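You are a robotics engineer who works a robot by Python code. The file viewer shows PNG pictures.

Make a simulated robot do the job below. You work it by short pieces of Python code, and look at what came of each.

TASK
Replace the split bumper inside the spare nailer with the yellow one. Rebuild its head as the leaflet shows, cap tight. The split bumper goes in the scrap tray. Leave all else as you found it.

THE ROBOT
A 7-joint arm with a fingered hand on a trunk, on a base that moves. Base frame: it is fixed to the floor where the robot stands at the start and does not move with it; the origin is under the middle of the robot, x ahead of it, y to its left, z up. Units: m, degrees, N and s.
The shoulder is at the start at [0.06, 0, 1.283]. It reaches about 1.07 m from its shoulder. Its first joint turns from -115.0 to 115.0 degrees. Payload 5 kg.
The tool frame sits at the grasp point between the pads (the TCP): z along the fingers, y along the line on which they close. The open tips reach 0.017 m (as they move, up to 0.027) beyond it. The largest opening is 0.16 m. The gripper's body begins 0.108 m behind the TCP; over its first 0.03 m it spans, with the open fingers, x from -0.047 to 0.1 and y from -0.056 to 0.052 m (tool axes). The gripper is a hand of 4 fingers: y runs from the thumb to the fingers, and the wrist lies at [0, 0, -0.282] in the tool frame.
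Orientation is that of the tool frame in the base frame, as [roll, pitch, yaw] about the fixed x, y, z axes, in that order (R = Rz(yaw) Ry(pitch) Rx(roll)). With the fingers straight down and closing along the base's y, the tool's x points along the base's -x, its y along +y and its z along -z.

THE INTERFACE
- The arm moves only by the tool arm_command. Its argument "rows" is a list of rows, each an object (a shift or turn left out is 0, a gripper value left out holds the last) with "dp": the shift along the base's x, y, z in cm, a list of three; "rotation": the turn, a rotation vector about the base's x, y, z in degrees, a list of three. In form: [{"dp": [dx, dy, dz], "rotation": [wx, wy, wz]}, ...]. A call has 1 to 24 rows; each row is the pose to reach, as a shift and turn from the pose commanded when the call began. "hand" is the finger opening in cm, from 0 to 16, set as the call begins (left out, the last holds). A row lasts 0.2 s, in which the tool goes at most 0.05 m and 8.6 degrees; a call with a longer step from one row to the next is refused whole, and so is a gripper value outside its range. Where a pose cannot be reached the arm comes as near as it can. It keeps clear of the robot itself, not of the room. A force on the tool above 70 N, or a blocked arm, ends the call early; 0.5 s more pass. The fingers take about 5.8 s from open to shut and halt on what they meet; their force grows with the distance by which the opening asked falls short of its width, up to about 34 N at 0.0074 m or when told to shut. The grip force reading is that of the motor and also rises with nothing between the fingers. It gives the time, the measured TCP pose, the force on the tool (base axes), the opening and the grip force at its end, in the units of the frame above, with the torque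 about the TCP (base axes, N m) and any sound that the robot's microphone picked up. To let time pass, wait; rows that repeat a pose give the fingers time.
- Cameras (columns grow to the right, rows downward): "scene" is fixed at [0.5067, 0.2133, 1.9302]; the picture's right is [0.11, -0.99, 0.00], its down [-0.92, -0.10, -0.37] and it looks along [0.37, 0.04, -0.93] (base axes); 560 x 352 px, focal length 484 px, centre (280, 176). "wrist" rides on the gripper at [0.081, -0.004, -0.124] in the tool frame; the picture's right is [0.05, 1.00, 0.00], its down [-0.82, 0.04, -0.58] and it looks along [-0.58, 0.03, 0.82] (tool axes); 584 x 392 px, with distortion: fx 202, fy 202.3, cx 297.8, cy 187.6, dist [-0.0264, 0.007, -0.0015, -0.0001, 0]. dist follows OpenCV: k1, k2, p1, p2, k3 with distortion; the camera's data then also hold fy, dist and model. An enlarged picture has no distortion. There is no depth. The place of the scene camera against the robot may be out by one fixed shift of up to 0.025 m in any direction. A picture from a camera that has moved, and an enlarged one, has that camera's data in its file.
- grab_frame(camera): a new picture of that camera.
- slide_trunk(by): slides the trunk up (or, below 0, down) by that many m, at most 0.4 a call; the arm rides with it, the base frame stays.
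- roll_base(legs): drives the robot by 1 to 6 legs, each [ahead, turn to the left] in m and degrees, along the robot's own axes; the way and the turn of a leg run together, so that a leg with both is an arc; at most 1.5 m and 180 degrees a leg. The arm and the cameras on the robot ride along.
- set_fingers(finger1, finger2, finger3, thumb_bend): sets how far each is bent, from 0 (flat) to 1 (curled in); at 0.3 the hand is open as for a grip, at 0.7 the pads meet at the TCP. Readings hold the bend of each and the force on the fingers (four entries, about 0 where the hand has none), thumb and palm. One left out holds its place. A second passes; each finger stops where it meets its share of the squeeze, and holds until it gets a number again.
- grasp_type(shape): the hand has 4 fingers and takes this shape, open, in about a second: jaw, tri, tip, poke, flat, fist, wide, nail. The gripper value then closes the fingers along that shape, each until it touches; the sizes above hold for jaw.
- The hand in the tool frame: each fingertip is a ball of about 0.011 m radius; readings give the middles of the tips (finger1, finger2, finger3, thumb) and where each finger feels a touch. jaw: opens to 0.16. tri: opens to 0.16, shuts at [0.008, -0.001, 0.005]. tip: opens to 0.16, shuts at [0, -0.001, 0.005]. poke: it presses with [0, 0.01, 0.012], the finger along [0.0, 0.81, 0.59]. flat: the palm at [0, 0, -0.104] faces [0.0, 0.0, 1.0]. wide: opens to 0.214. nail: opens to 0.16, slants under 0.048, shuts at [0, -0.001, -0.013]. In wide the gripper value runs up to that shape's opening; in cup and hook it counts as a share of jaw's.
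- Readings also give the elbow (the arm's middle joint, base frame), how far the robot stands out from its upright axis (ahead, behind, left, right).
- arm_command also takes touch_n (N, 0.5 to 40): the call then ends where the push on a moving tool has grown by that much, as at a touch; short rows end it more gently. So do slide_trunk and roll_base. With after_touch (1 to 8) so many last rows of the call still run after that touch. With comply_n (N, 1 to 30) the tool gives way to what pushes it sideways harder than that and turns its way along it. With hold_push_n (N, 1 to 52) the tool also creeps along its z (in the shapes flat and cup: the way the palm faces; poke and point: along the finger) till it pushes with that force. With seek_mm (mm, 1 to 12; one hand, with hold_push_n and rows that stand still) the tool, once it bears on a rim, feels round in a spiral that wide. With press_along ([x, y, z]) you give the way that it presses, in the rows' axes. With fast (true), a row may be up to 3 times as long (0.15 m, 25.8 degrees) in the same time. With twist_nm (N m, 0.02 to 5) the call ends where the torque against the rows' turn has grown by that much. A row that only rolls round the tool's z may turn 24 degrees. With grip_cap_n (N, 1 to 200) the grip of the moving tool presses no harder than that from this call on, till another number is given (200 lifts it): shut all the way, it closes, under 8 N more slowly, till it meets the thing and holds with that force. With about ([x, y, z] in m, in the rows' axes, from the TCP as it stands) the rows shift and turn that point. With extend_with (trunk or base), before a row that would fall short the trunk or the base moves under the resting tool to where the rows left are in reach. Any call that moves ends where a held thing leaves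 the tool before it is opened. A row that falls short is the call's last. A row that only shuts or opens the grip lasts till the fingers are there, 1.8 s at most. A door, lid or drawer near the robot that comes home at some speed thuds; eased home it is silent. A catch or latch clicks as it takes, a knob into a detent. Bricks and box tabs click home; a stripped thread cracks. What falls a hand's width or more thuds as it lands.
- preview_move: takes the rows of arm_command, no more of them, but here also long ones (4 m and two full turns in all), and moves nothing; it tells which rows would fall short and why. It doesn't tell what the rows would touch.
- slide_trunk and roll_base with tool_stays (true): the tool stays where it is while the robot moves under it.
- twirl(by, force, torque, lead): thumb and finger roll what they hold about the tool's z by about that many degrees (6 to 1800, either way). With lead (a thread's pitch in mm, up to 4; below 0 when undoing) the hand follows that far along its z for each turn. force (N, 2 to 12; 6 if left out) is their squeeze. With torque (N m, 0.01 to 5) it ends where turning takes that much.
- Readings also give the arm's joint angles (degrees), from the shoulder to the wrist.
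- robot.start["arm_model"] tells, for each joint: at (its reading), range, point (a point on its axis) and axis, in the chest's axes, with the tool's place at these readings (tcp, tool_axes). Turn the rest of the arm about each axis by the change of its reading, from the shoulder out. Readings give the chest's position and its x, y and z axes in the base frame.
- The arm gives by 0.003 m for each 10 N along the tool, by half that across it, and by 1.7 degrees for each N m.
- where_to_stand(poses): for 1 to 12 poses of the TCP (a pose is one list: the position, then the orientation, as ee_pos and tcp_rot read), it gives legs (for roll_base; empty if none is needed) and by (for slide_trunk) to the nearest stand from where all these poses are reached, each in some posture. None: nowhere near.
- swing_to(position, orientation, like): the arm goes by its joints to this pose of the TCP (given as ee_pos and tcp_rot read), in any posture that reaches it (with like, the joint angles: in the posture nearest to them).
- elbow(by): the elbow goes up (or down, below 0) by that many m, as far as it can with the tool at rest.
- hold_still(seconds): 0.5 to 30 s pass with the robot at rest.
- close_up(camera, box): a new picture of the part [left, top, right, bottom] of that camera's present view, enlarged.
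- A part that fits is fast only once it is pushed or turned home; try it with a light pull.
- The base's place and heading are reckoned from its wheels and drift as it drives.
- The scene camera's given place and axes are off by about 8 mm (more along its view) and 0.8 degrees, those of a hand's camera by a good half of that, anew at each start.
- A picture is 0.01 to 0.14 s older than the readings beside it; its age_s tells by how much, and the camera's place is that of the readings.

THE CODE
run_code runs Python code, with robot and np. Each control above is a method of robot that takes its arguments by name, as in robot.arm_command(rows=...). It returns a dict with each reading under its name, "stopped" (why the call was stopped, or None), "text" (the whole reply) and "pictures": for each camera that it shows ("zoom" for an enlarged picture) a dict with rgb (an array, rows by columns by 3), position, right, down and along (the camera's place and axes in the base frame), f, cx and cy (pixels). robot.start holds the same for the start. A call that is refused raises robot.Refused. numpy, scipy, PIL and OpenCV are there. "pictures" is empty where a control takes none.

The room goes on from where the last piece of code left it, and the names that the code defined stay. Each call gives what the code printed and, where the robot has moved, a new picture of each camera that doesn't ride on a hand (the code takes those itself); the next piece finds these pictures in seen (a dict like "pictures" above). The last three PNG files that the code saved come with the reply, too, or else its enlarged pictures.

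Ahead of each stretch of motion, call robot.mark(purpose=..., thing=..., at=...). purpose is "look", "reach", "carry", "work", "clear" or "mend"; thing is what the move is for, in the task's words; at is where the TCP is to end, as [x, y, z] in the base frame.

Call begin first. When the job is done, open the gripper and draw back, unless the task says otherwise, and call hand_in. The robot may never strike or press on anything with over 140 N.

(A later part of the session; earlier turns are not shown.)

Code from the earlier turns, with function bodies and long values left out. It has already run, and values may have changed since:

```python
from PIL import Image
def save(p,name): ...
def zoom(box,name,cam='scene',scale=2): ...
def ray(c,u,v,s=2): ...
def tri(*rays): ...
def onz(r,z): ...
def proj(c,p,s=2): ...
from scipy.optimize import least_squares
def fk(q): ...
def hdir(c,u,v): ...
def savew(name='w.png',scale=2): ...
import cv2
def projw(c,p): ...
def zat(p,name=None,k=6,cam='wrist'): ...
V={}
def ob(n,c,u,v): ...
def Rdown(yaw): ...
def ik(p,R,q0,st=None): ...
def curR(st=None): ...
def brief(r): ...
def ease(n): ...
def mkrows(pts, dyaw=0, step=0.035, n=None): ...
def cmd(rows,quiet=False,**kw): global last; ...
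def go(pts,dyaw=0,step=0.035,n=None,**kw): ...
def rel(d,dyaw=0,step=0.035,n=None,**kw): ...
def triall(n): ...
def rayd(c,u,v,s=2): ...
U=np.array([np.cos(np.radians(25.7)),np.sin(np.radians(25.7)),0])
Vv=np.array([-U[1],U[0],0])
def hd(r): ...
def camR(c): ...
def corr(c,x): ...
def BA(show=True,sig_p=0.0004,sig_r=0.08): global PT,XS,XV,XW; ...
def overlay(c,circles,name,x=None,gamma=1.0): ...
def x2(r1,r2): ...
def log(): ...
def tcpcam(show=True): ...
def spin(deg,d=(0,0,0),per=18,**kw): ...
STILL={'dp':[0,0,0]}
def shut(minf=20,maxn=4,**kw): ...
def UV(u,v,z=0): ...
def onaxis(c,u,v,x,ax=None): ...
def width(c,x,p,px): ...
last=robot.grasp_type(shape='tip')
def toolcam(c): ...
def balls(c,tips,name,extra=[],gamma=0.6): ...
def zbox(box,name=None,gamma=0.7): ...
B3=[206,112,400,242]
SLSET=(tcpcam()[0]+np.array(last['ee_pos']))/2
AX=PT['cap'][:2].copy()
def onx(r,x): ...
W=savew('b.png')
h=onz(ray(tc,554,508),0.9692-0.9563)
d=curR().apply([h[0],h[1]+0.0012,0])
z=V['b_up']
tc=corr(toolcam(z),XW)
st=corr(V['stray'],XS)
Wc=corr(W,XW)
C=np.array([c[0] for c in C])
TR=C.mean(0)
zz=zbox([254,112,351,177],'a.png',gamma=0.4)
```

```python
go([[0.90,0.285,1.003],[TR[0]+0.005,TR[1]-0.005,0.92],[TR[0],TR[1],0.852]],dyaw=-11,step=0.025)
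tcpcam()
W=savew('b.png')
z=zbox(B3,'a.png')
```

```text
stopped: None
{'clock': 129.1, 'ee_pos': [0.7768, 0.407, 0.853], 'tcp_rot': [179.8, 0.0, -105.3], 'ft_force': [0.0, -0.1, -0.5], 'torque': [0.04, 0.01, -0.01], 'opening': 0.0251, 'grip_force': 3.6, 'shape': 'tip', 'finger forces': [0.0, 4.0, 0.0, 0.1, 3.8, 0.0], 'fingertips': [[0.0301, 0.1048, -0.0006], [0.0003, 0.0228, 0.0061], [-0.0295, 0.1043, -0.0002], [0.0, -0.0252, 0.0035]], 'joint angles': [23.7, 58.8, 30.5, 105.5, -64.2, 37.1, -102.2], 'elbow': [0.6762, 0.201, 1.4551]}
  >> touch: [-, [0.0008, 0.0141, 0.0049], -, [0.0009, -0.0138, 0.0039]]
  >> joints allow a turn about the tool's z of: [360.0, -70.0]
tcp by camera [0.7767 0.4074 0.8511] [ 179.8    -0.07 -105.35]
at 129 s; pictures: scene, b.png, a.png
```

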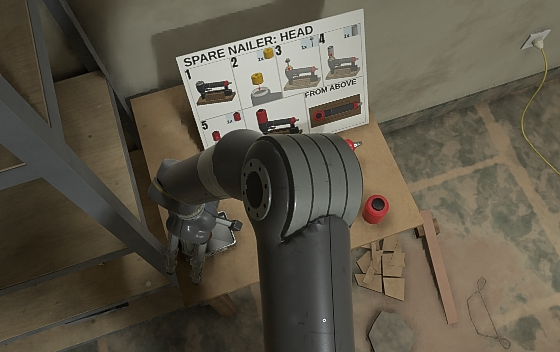

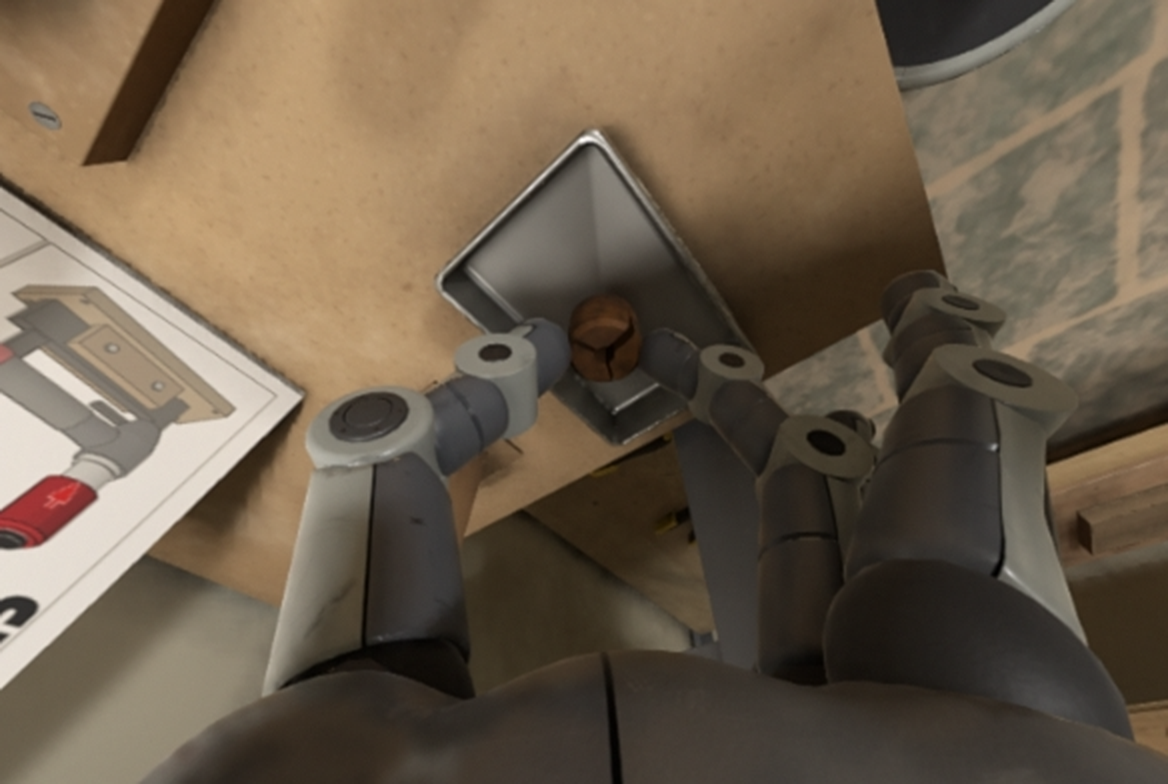

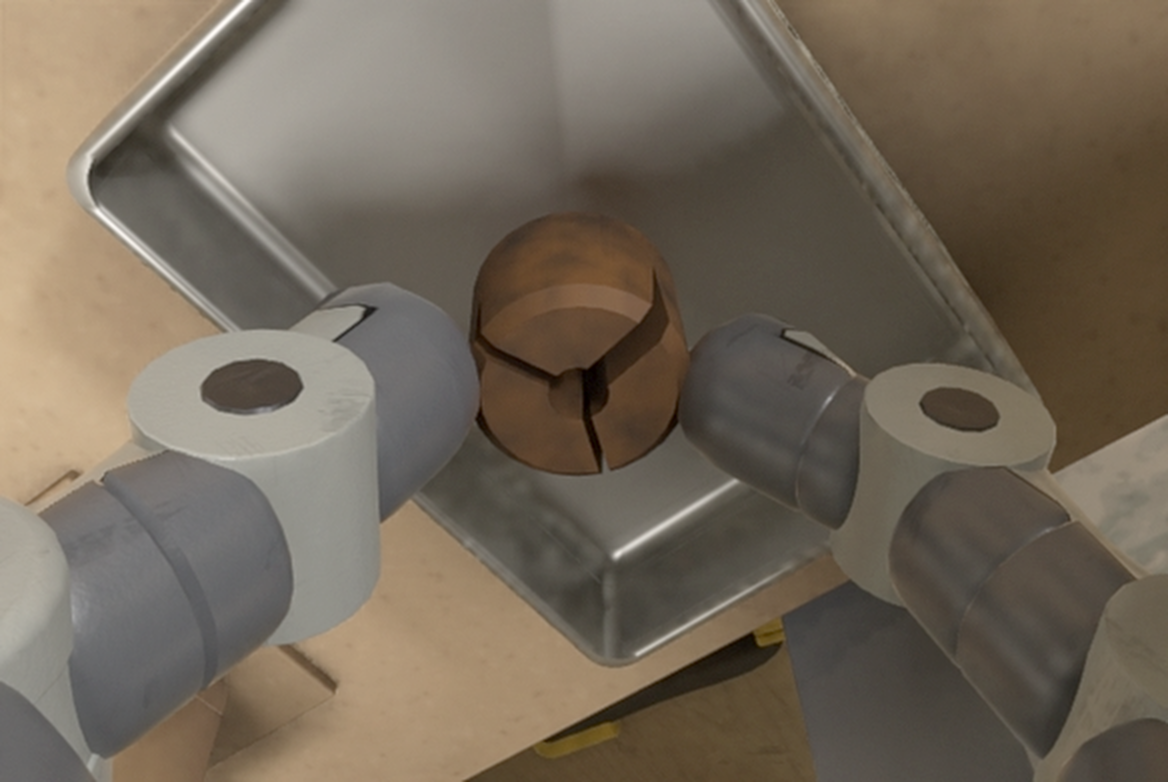

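```python
rel([[-0.001,-0.0005,-0.006],[-0.001,-0.0005,-0.027]],n=10,touch_n=1.2)
p,_=tcpcam()
z=zbox(B3,'b.png')
robot.mark(purpose='clear',thing='split bumper',at=[float(TR[0]),float(TR[1]),0.89])
cmd([STILL],hand=3.6,quiet=True); print(last['opening'],last['finger forces'])
z=zbox(B3,'c.png')
BP=PT['bump'].copy()
robot.mark(purpose='reach',thing='yellow bumper',at=[float(BP[0]),float(BP[1]),0.827])
go([[p[0],p[1],0.895],[0.80,0.30,0.905]],dyaw=4,n=7,quiet=True) if False else None
print(BP@U,BP@Vv,SLSET)
```

```text
stopped: stopped in row 9: the force on the tool changed by as much as was asked; the commanded pose now lies on the row's line, as far along as the tool got
{'clock': 131.4, 'ee_pos': [0.7732, 0.4069, 0.8313], 'tcp_rot': [179.8, 0.0, -105.3], 'ft_force': [1.2, 1.4, 0.3], 'torque': [0.01, -0.03, 0.0], 'opening': 0.0253, 'grip_force': 4.6, 'shape': 'tip', 'finger forces': [0.0, 4.1, 0.0, 0.1, 4.3, 0.0], 'fingertips': [[0.0301, 0.1048, -0.0006], [0.0003, 0.0228, 0.0061], [-0.0304, 0.1035, 0.0001], [0.0, -0.0252, 0.0035]], 'joint angles': [22.4, 60.9, 28.8, 104.7, -65.3, 35.1, -100.2], 'elbow': [0.6837, 0.2083, 1.4426]}
  >> touch: [-, [0.0011, 0.0155, 0.0061], -, [0.0013, -0.0142, 0.004]]
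  >> joints allow a turn about the tool's z of: [360.0, -70.0]
  >> stopped in row 9: the force on the tool changed by as much as was asked; the commanded pose now lies on the row's line, as far along as the tool got
tcp by camera [0.7736 0.4076 0.8309] [ 179.89    0.06 -105.34]
0.0357 [0.0, 0.0, 0.0, 0.0, 0.1, 0.1]
0.8225691526265311 -0.219532379649703 [0.7694 0.2493 0.8462]
at 133 s; pictures: scene, b.png, c.png
```

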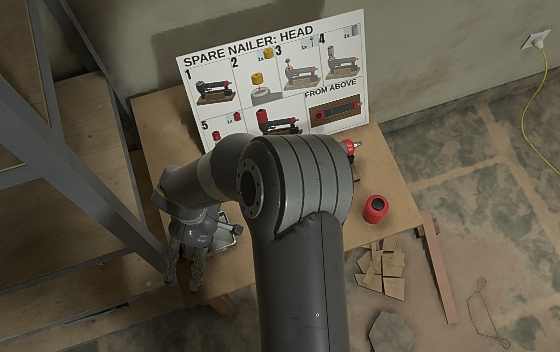

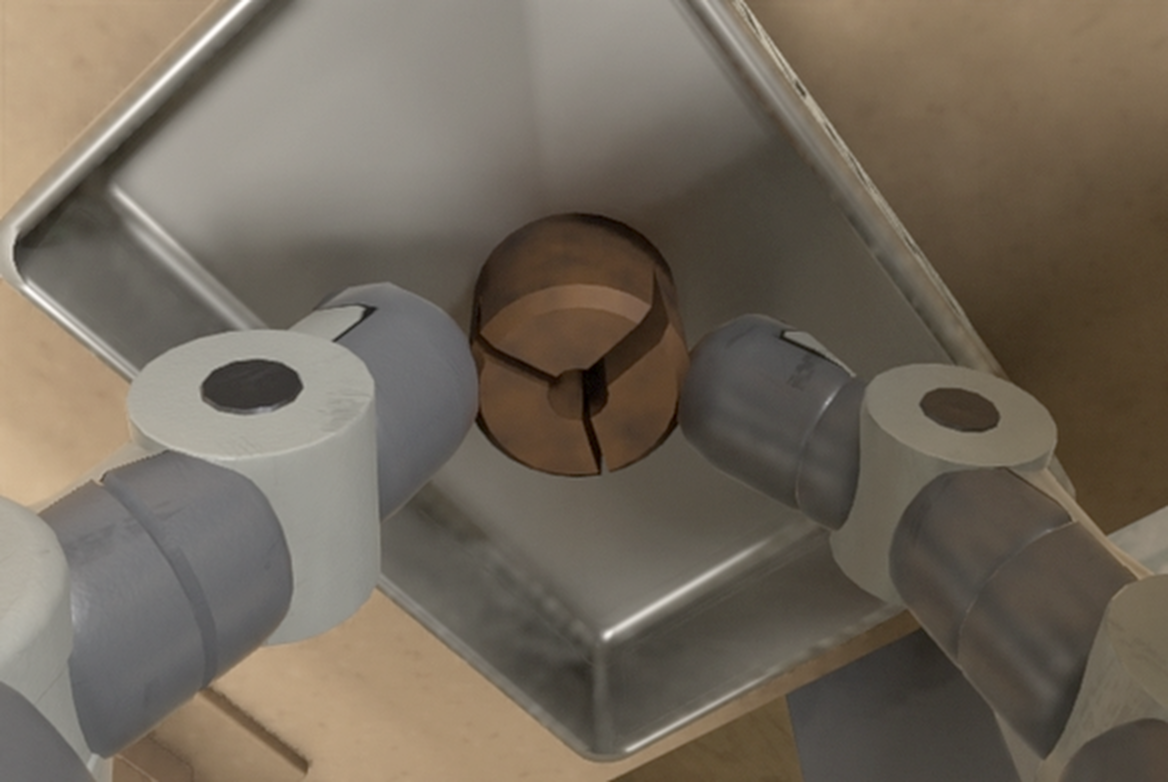

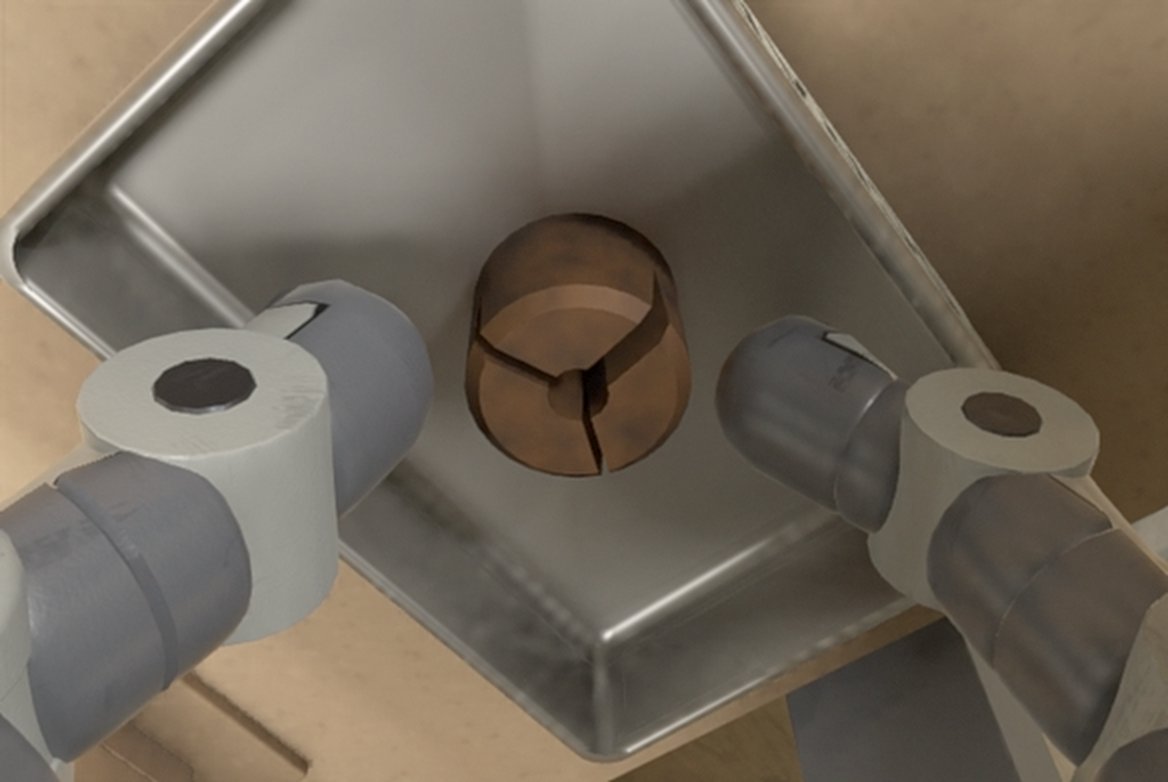

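```python
go([[p[0],p[1],0.90],UV(0.82,-0.08,0.91),[BP[0],BP[1],0.895],[BP[0]+0.001,BP[1],0.832]],dyaw=10.6,n=16,hand=4.4)
tcpcam()
V['y0']=zbox(B3,'a.png')
```

```text
stopped: None
{'clock': 136.4, 'ee_pos': [0.8382, 0.1572, 0.8324], 'tcp_rot': [179.8, -0.3, -95.1], 'ft_force': [-0.1, 0.1, 0.4], 'torque': [0.01, -0.02, 0.04], 'opening': 0.0428, 'grip_force': 0.1, 'shape': 'tip', 'finger forces': [0.0, 0.1, 0.1, 0.0, 0.1, 0.0], 'fingertips': [[0.03, 0.1241, -0.0148], [0.0003, 0.0319, 0.0068], [-0.0298, 0.124, -0.0149], [0.0003, -0.0349, 0.004]], 'joint angles': [51.5, 60.5, 28.6, 105.5, -66.2, 34.7, -138.3], 'elbow': [0.6643, 0.0327, 1.4418]}
  >> joints allow a turn about the tool's z of: [360.0, -30.0]
tcp by camera [0.8388 0.1583 0.8307] [179.92  -0.26 -95.12]
at 136 s; pictures: scene, a.png
```

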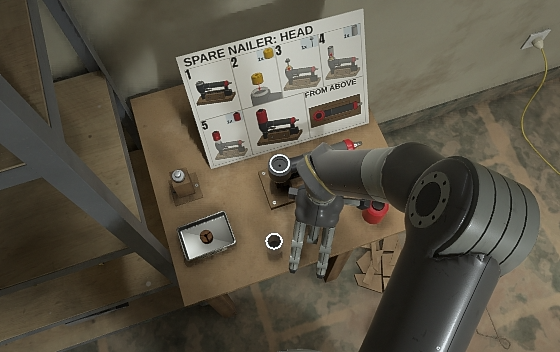

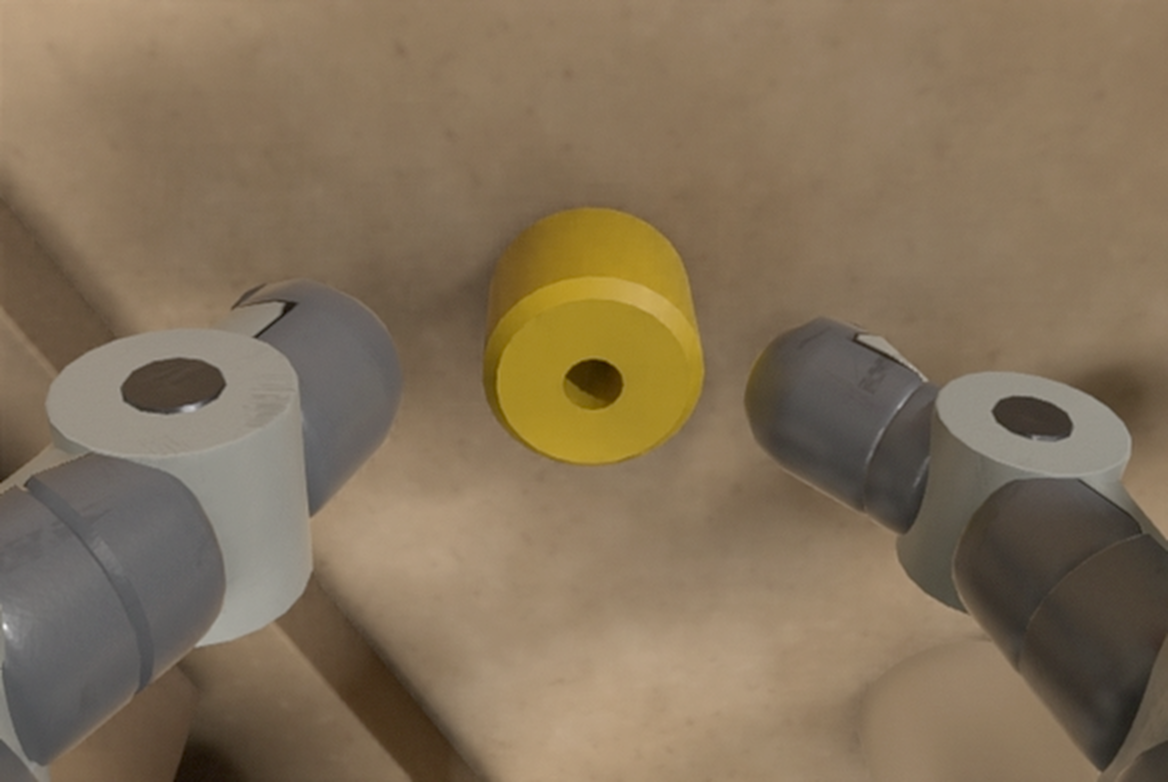

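```python
z=V['y0']; ob('bump',z,593.5,384.5)
tc=corr(toolcam(z),XW)
h=onz(ray(tc,593.5,384.5),0.8315-0.8253); print(h)
d=curR().apply([h[0],h[1]+0.001,0]); print(d)
rel([d[0],d[1],-0.0045],n=2,hand=3.6,quiet=True)
z=zbox(B3,'b.png')
shut(minf=4,grip_cap_n=10)
YG=(tcpcam()[0]+np.array(last['ee_pos']))/2
V['y_grip']=zbox(B3,'a.png')
```

```text
[-0.0005  0.0021  0.0062]
[-0.003   0.0008  0.    ]
   138.9 0.0246 9.9 [0.0, 8.7, 0.0, 0.0, 8.8, 0.0]
stopped: None
{'clock': 138.9, 'ee_pos': [0.8346, 0.1596, 0.8277], 'tcp_rot': [179.9, -0.3, -95.1], 'ft_force': [-0.4, -0.2, 0.3], 'torque': [0.01, 0.0, 0.0], 'opening': 0.0246, 'grip_force': 9.9, 'shape': 'tip', 'finger forces': [0.0, 8.7, 0.0, 0.0, 8.8, 0.0], 'fingertips': [[0.0298, 0.1107, -0.0041], [-0.0002, 0.0223, 0.0059], [-0.0305, 0.1119, -0.0047], [0.0001, -0.0247, 0.005]], 'joint angles': [51.0, 60.7, 28.0, 106.0, -66.7, 33.8, -137.0], 'elbow': [0.6668, 0.0306, 1.4434]}
  >> mean force: [0.29, -0.11, 0.04]
  >> touch: [-, [-0.0002, 0.0139, 0.0058], -, [-0.0002, -0.0148, 0.0038]]
  >> joints allow a turn about the tool's z of: [360.0, -40.0]
tcp by camera [0.835  0.1602 0.8278] [-179.96   -0.12  -95.  ]
at 139 s; pictures: scene, b.png, a.png
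```

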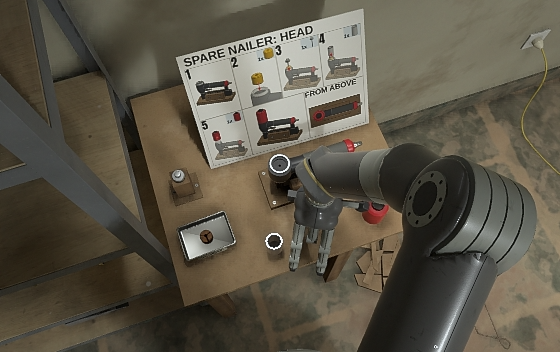

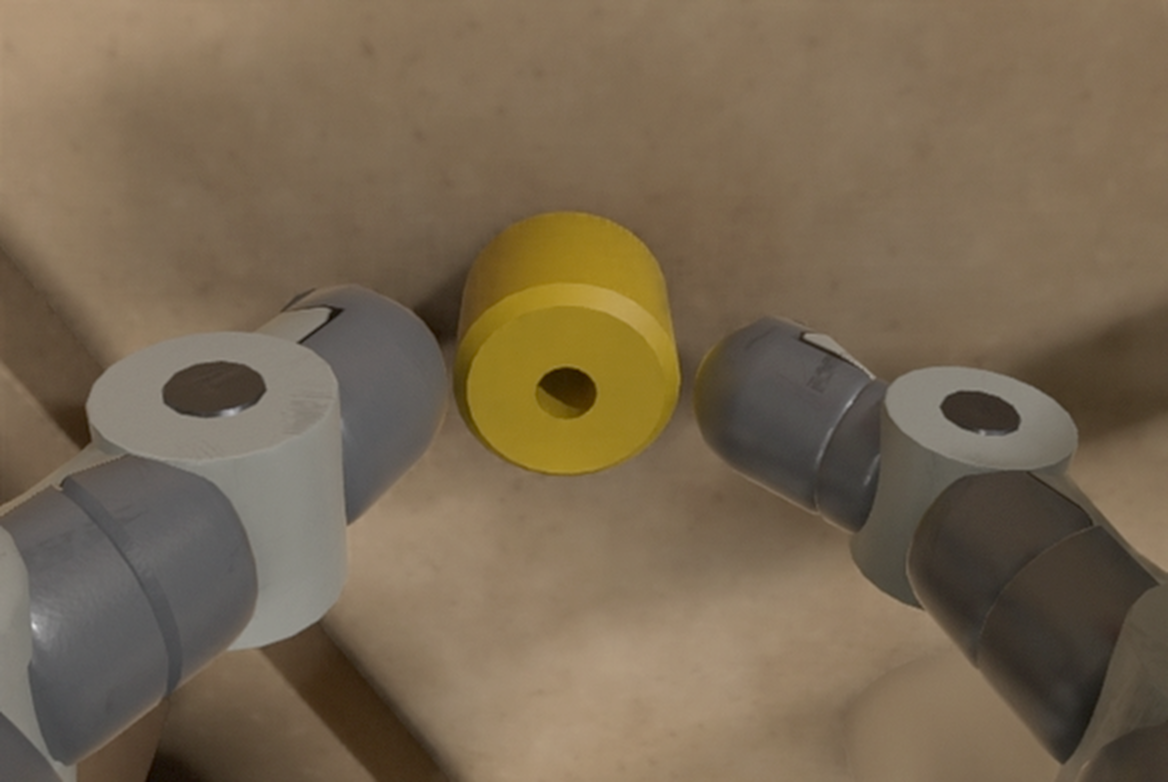

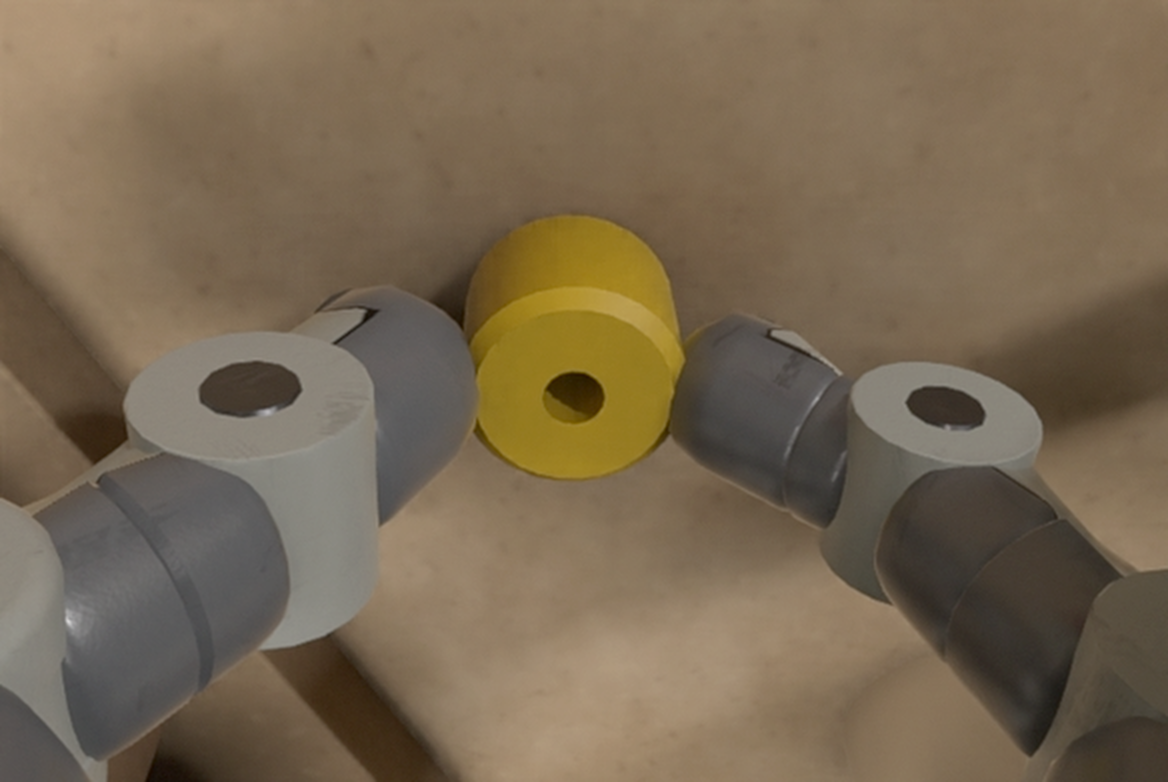

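```python
robot.mark(purpose='carry',thing='yellow bumper',at=[float(AX[0]),float(AX[1]),0.9605])
go([[YG[0],YG[1]+0.003,0.90],[0.845,0.185,0.995],[AX[0],AX[1],1.0],[AX[0]-0.0005,AX[1],0.979]],step=0.025)
tcpcam()
V['y_over']=zbox(B3,'a.png')
B6b=[254,125,351,190]
V['y_overz']=zbox(B6b,'b.png',gamma=0.5)
```

```text
stopped: None
{'clock': 142.1, 'ee_pos': [0.9232, 0.2501, 0.9787], 'tcp_rot': [179.8, -0.3, -94.6], 'ft_force': [-0.1, 0.0, 0.2], 'torque': [-0.03, 0.0, -0.02], 'opening': 0.0246, 'grip_force': 10.0, 'shape': 'tip', 'finger forces': [0.1, 8.7, 0.1, 0.0, 8.7, 0.0], 'fingertips': [[0.0302, 0.0955, 0.0045], [0.0002, 0.0206, 0.0054], [-0.0297, 0.0948, 0.0038], [0.0001, -0.0247, 0.005]], 'joint angles': [46.4, 53.6, 39.7, 91.8, -57.9, 59.1, -153.0], 'elbow': [0.6513, 0.0749, 1.4891]}
  >> touch: [-, [-0.0008, 0.0136, 0.0059], -, [0.0009, -0.0137, 0.004]]
  >> joints allow a turn about the tool's z of: [360.0, -20.0]
tcp by camera [0.9223 0.2504 0.9781] [179.95  -0.29 -94.66]
at 142 s; pictures: scene, a.png, b.png
```

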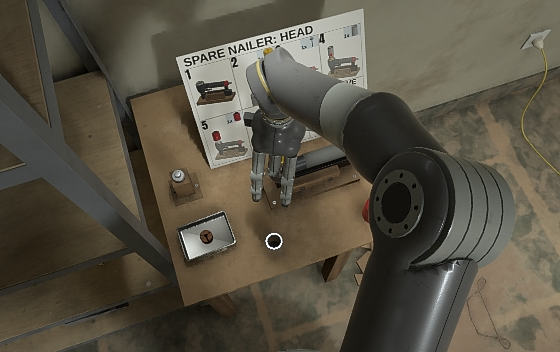

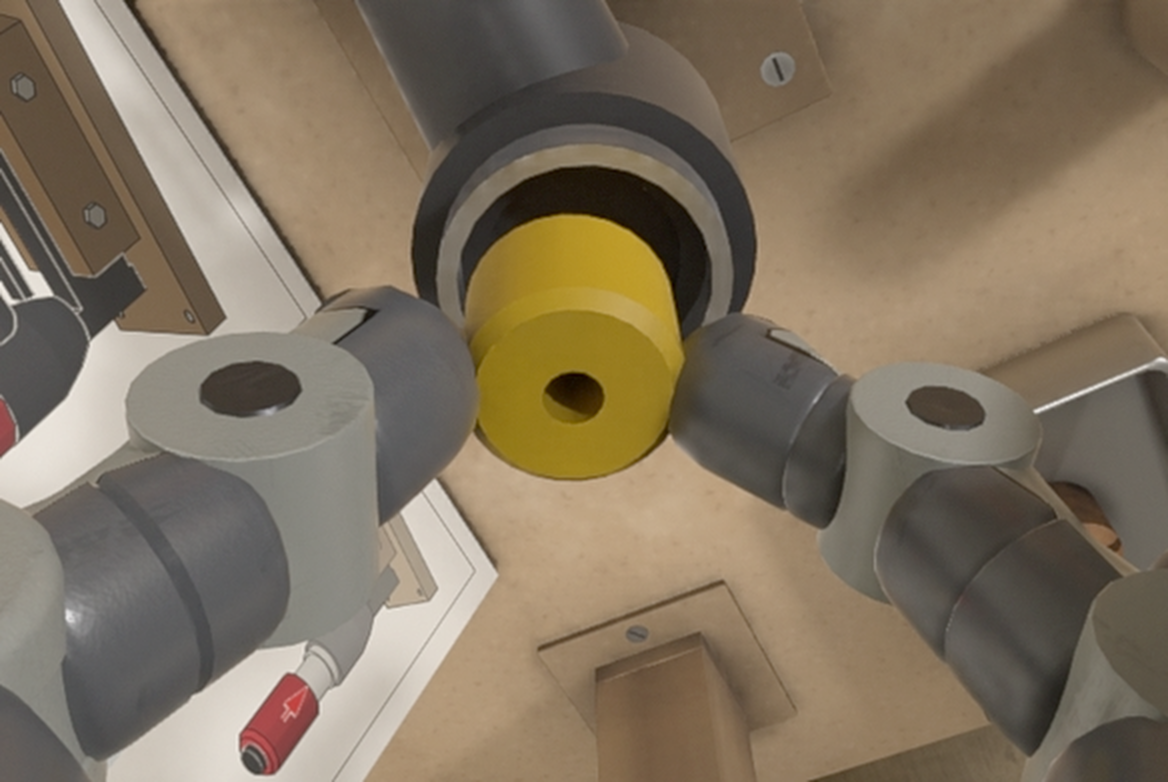

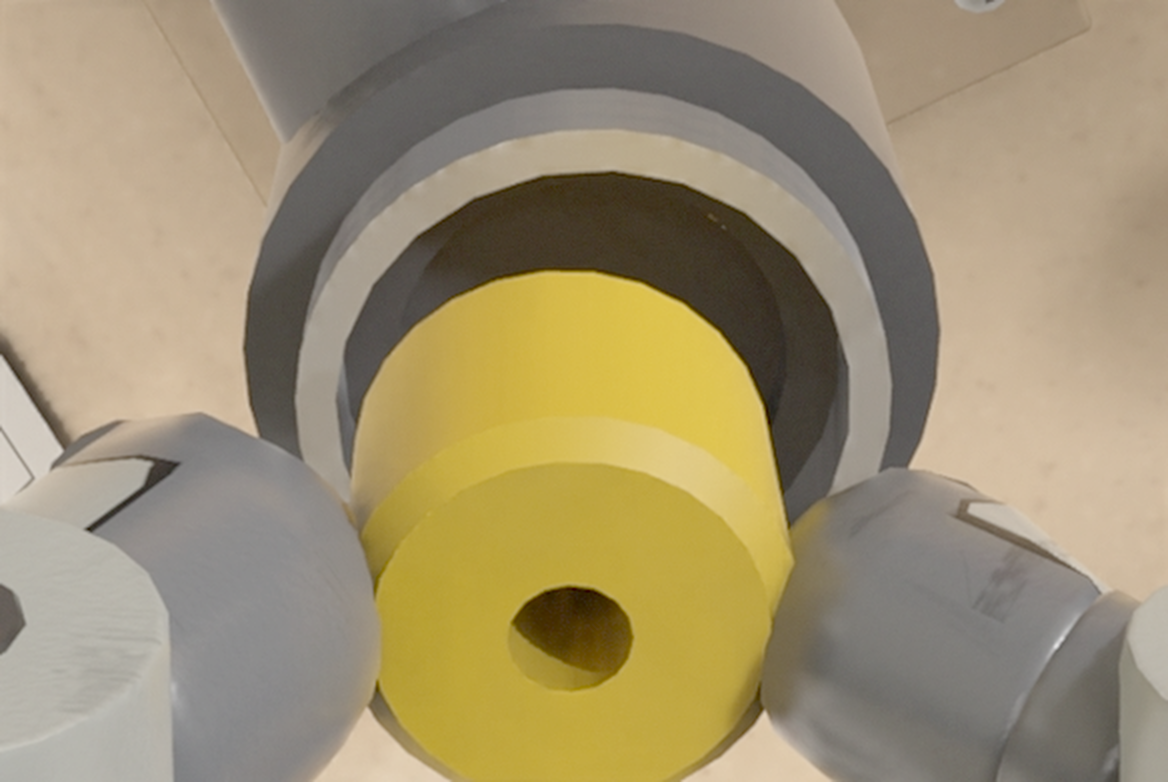

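```python
ob('s1',V['y_over'],778,69); ob('sb',V['y_over'],637.5,634)
def circ(c,pts,zt,r=None):
    tc=corr(toolcam(c),XW); P=np.array([onz(ray(tc,*uv),zt)[:2] for uv in pts])
    f=lambda x: np.linalg.norm(P-x[:2],axis=1)-(r if r else x[2])
    s=least_squares(f,[0,0,0.02]); return np.r_[s.x[:2],zt], round(float(r or s.x[2]),5), np.abs(s.fun).max().round(5)
z=V['y_overz']
n1=circ(z,[(297,400),(890,400),(597,129),(400,199),(790,198)],0.9784-0.9437); print('neck',n1)
n2=circ(z,[(245,345),(940,330),(590,25),(745,52),(282,160)],0.9784-0.9340); print('shoulder',n2)
print('neck b0',circ(V['b0z'],[(245,400),(864,400),(555,127),(555,672),(340,603)],0.9692-0.9437))
print('neck up',circ(zz,[(294,415),(838,415),(568,161)],0.9998-0.9437), 'pocket',circ(zz,[(389,375),(742,375),(430,260),(718,462),(425,475)],0.9998-0.9385))
tc=corr(toolcam(z),XW)
top=onz(ray(tc,571,639),0.0024); print('bumper top',top)
bt=circ(z,[(570,270),(420,318),(715,325),(365,400),(765,400)],0.0244); print('bottom',bt)
```

```text
neck (array([-0.0012,  0.0015,  0.0347]), 0.02189, np.float64(0.00014))
shoulder (array([-0.0018,  0.0012,  0.0444]), 0.02704, np.float64(0.00097))
neck b0 (array([-0.0017, -0.0015,  0.0255]), 0.02193, np.float64(0.00023))
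neck up (array([ 0.0004, -0.0005,  0.0561]), 0.02196, np.float64(0.0)) pocket (array([ 0.0028, -0.0006,  0.0613]), 0.01464, np.float64(0.00019))
bumper top [-0.0003 -0.0005  0.0024]
bottom (array([ 0.0002, -0.0009,  0.0244]), 0.01471, np.float64(0.00013))
at 142 s; pictures: none, as the robot has not moved
```

```python
d=curR().apply([-0.001,0.0022,0]); print(d)
rel([[d[0],d[1],-0.004],[d[0],d[1],-0.0125]],n=5,touch_n=1.2)
p=(tcpcam()[0]+np.array(last['ee_pos']))/2; print(p)
z=zbox(B6b,'b.png',gamma=0.5)
```

```text
[-0.0021  0.0012  0.    ]
stopped: None
{'clock': 143.5, 'ee_pos': [0.9191, 0.2521, 0.967], 'tcp_rot': [179.9, -0.3, -94.6], 'ft_force': [0.3, -0.4, 0.0], 'torque': [-0.01, 0.04, 0.02], 'opening': 0.0246, 'grip_force': 9.9, 'shape': 'tip', 'finger forces': [0.0, 8.6, 0.0, 0.0, 8.6, 0.1], 'fingertips': [[0.0302, 0.0955, 0.0045], [0.0002, 0.0206, 0.0054], [-0.0297, 0.0948, 0.0038], [0.0001, -0.0247, 0.005]], 'joint angles': [46.0, 54.4, 39.1, 92.3, -58.3, 57.6, -151.8], 'elbow': [0.6574, 0.0728, 1.4823]}
  >> touch: [-, [-0.0001, 0.0145, 0.0054], -, [-0.0003, -0.0141, 0.0041]]
  >> joints allow a turn about the tool's z of: [360.0, -20.0]
tcp by camera [0.9184 0.2514 0.9678] [179.85  -0.33 -94.64]
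[0.9187 0.2517 0.9674]
at 143 s; pictures: scene, b.png
```

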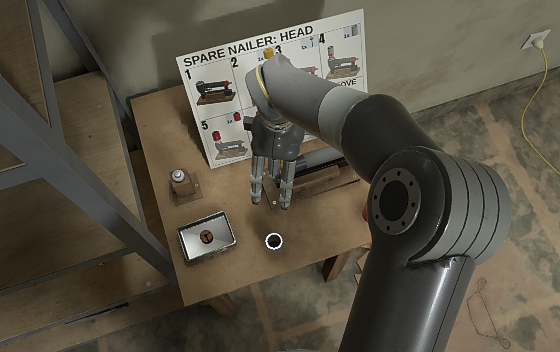

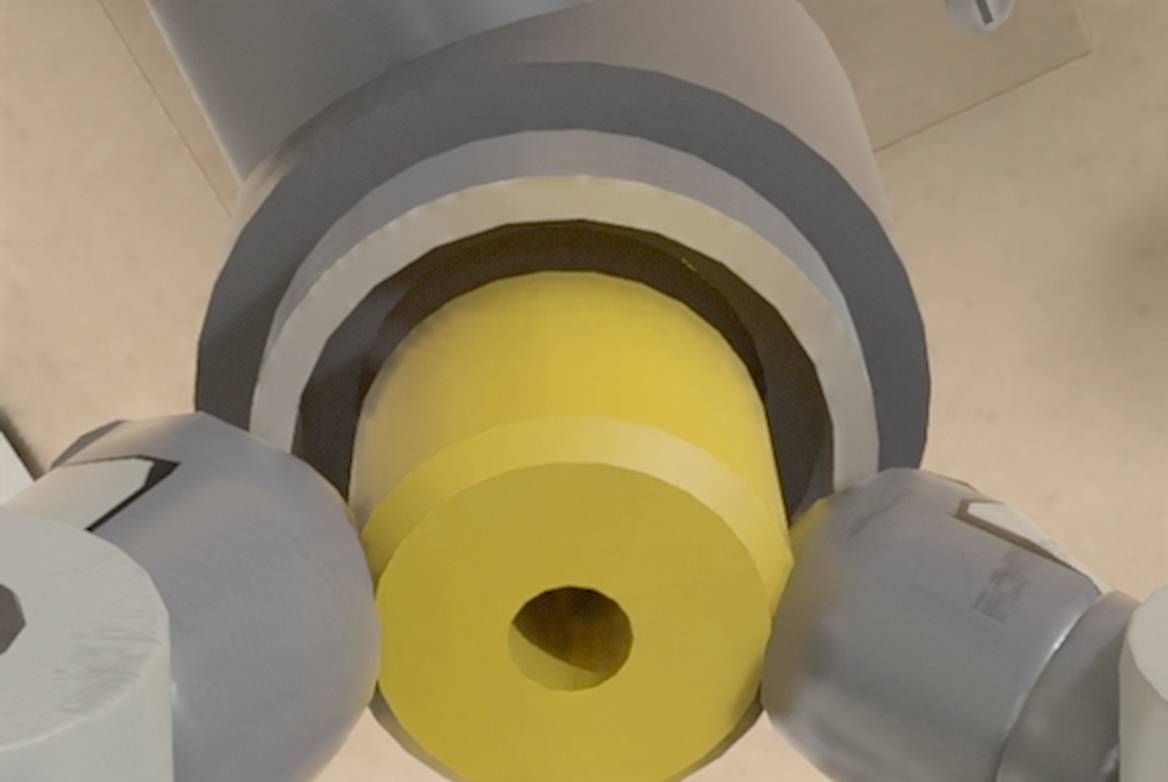

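```python
print(circ(z,[(251,425),(878,450),(565,176),(370,237),(760,236)],0.9672-0.9437))
rel([0,0,-0.010],n=7,touch_n=2)
p=(tcpcam()[0]+np.array(last['ee_pos']))/2; print(p)
z=zbox(B6b,'b.png',gamma=0.5)
```

```text
(array([-0.0002, -0.0009,  0.0235]), 0.02197, np.float64(3e-05))
stopped: stopped in row 5: the force on the tool changed by as much as was asked; the commanded pose now lies on the row's line, as far along as the tool got
{'clock': 145.0, 'ee_pos': [0.9194, 0.2518, 0.9629], 'tcp_rot': [179.9, -0.2, -94.6], 'ft_force': [0.7, 0.2, 1.2], 'torque': [0.0, 0.01, -0.01], 'opening': 0.0246, 'grip_force': 9.5, 'shape': 'tip', 'finger forces': [0.0, 10.0, 0.0, 0.0, 9.1, 0.0], 'fingertips': [[0.0302, 0.0955, 0.0045], [0.0002, 0.0206, 0.0054], [-0.0297, 0.0948, 0.0038], [0.0001, -0.0247, 0.005]], 'joint angles': [45.8, 54.9, 38.8, 92.0, -58.4, 57.3, -151.5], 'elbow': [0.6592, 0.0751, 1.481]}
  >> touch: [-, [0.0001, 0.0143, 0.0073], -, [0.0004, -0.0152, 0.0042]]
  >> joints allow a turn about the tool's z of: [360.0, -20.0]
  >> stopped in row 5: the force on the tool changed by as much as was asked; the commanded pose now lies on the row's line, as far along as the tool got
tcp by camera [0.9196 0.2518 0.9635] [-179.97   -0.21  -94.7 ]
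[0.9195 0.2518 0.9632]
at 145 s; pictures: scene, b.png
```

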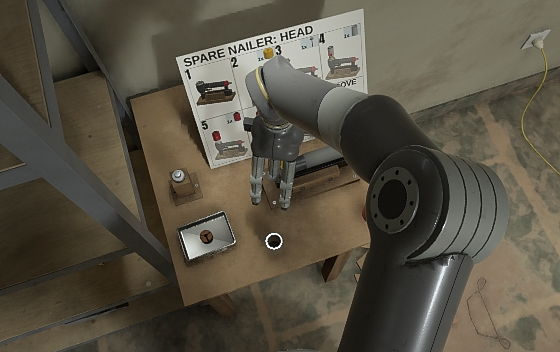

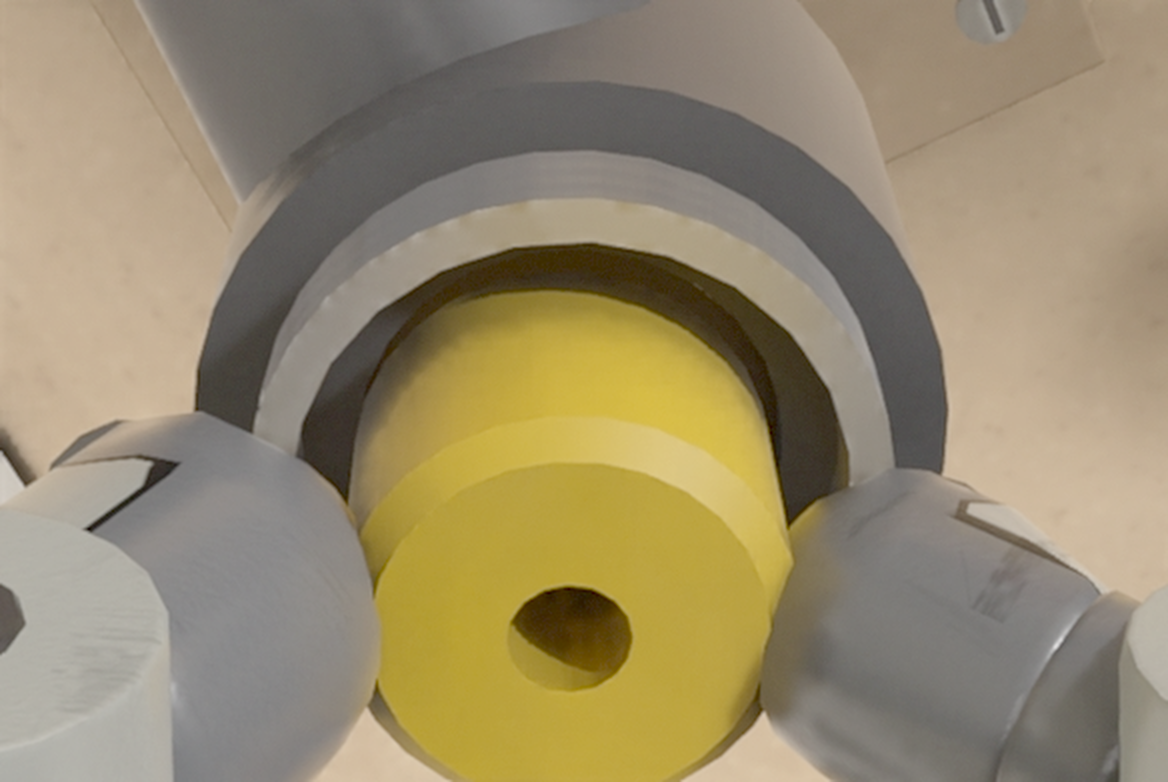

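```python
def zavg(box,n=6):
    zs=[robot.close_up(camera='wrist',box=box)['pictures']['zoom'] for _ in range(n)]
    z=dict(zs[0]); z['rgb']=np.mean([np.asarray(q['rgb'],float) for q in zs],0); return z
def crop(z,box,name,gamma=0.4,k=2):
    im=(255*(np.asarray(z['rgb'])/255.)**gamma).astype(np.uint8)
    im=cv2.resize(im,None,fx=2*k,fy=2*k,interpolation=cv2.INTER_CUBIC)[box[1]*k:box[3]*k,box[0]*k:box[2]*k]
    Image.fromarray(im).save(name)
z=zavg(B6b); crop(z,[230,170,920,560],'a.png',gamma=0.35)
print(circ(z,[(255,430),(892,460),(575,198),(375,262),(775,262)],0.963-0.9437))
```

```text
(array([-0.    , -0.0004,  0.0193]), 0.022, np.float64(0.00013))
at 145 s; pictures: a.png
```

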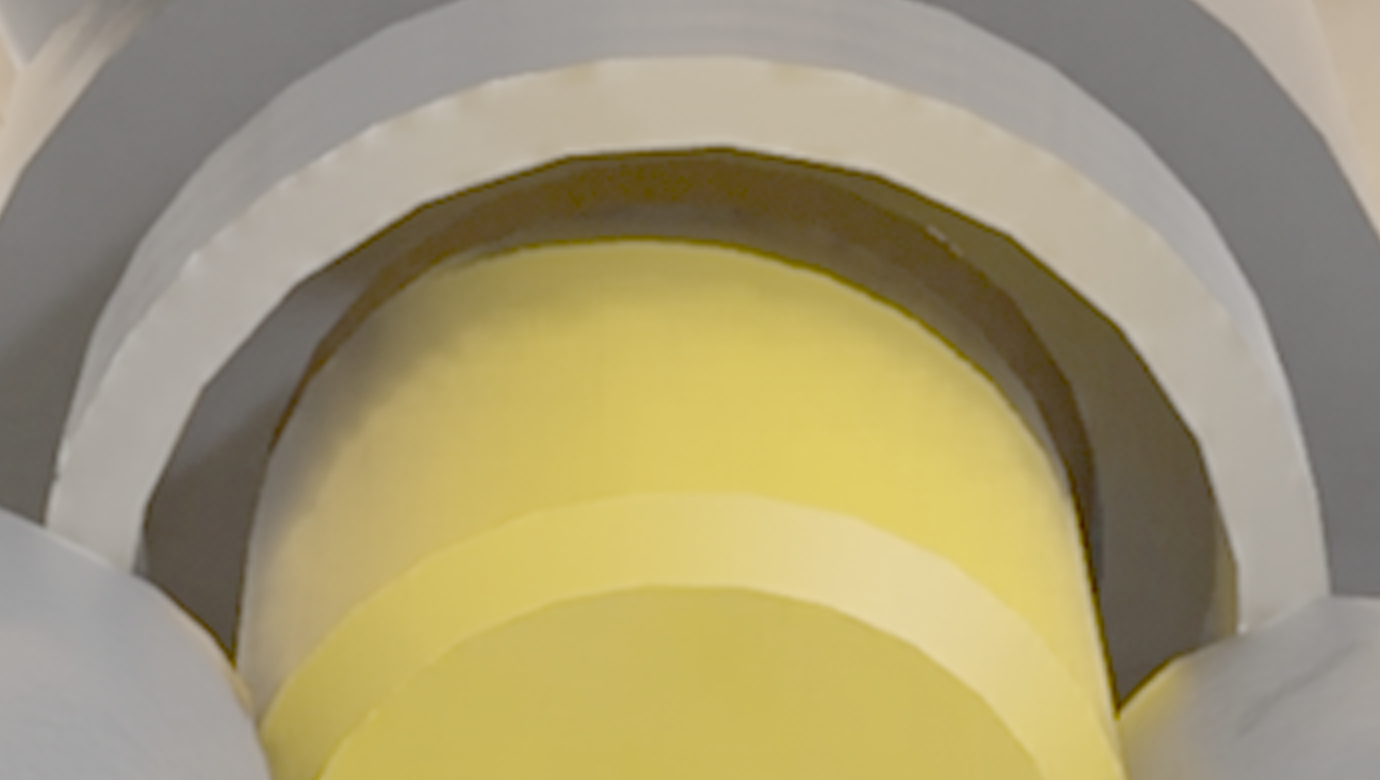

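```python
def ymask(z):
    a=np.asarray(z['rgb'],float); return ((a[...,0]-a[...,2])>35)&(a[...,0]>50)
m0=ymask(V['y_overz']); m1=ymask(z)
for u in range(190,390,20): print(u*2,np.argmax(m0[120:,u])*2+240,np.argmax(m1[130:,u])*2+260)
a=(255*(np.asarray(V['y_overz']['rgb'])/255.)**0.5); b=(255*(z['rgb']/255.)**0.5)
im=np.dstack([a[...,1],b[...,1],b[...,1]]).astype(np.uint8)
Image.fromarray(cv2.resize(im,None,fx=2,fy=2,interpolation=cv2.INTER_CUBIC)).save('a.png')
crop(zz,[250,130,900,600],'b.png',gamma=0.3)
zs6=zat([*AX,0.95],'c.png',k=6,cam='scene')
```

```text
380 366 420
420 320 362
460 294 310
500 278 294
540 270 292
580 270 294
620 278 302
660 292 316
700 316 260
740 358 260
at 145 s; pictures: a.png, b.png, c.png
```

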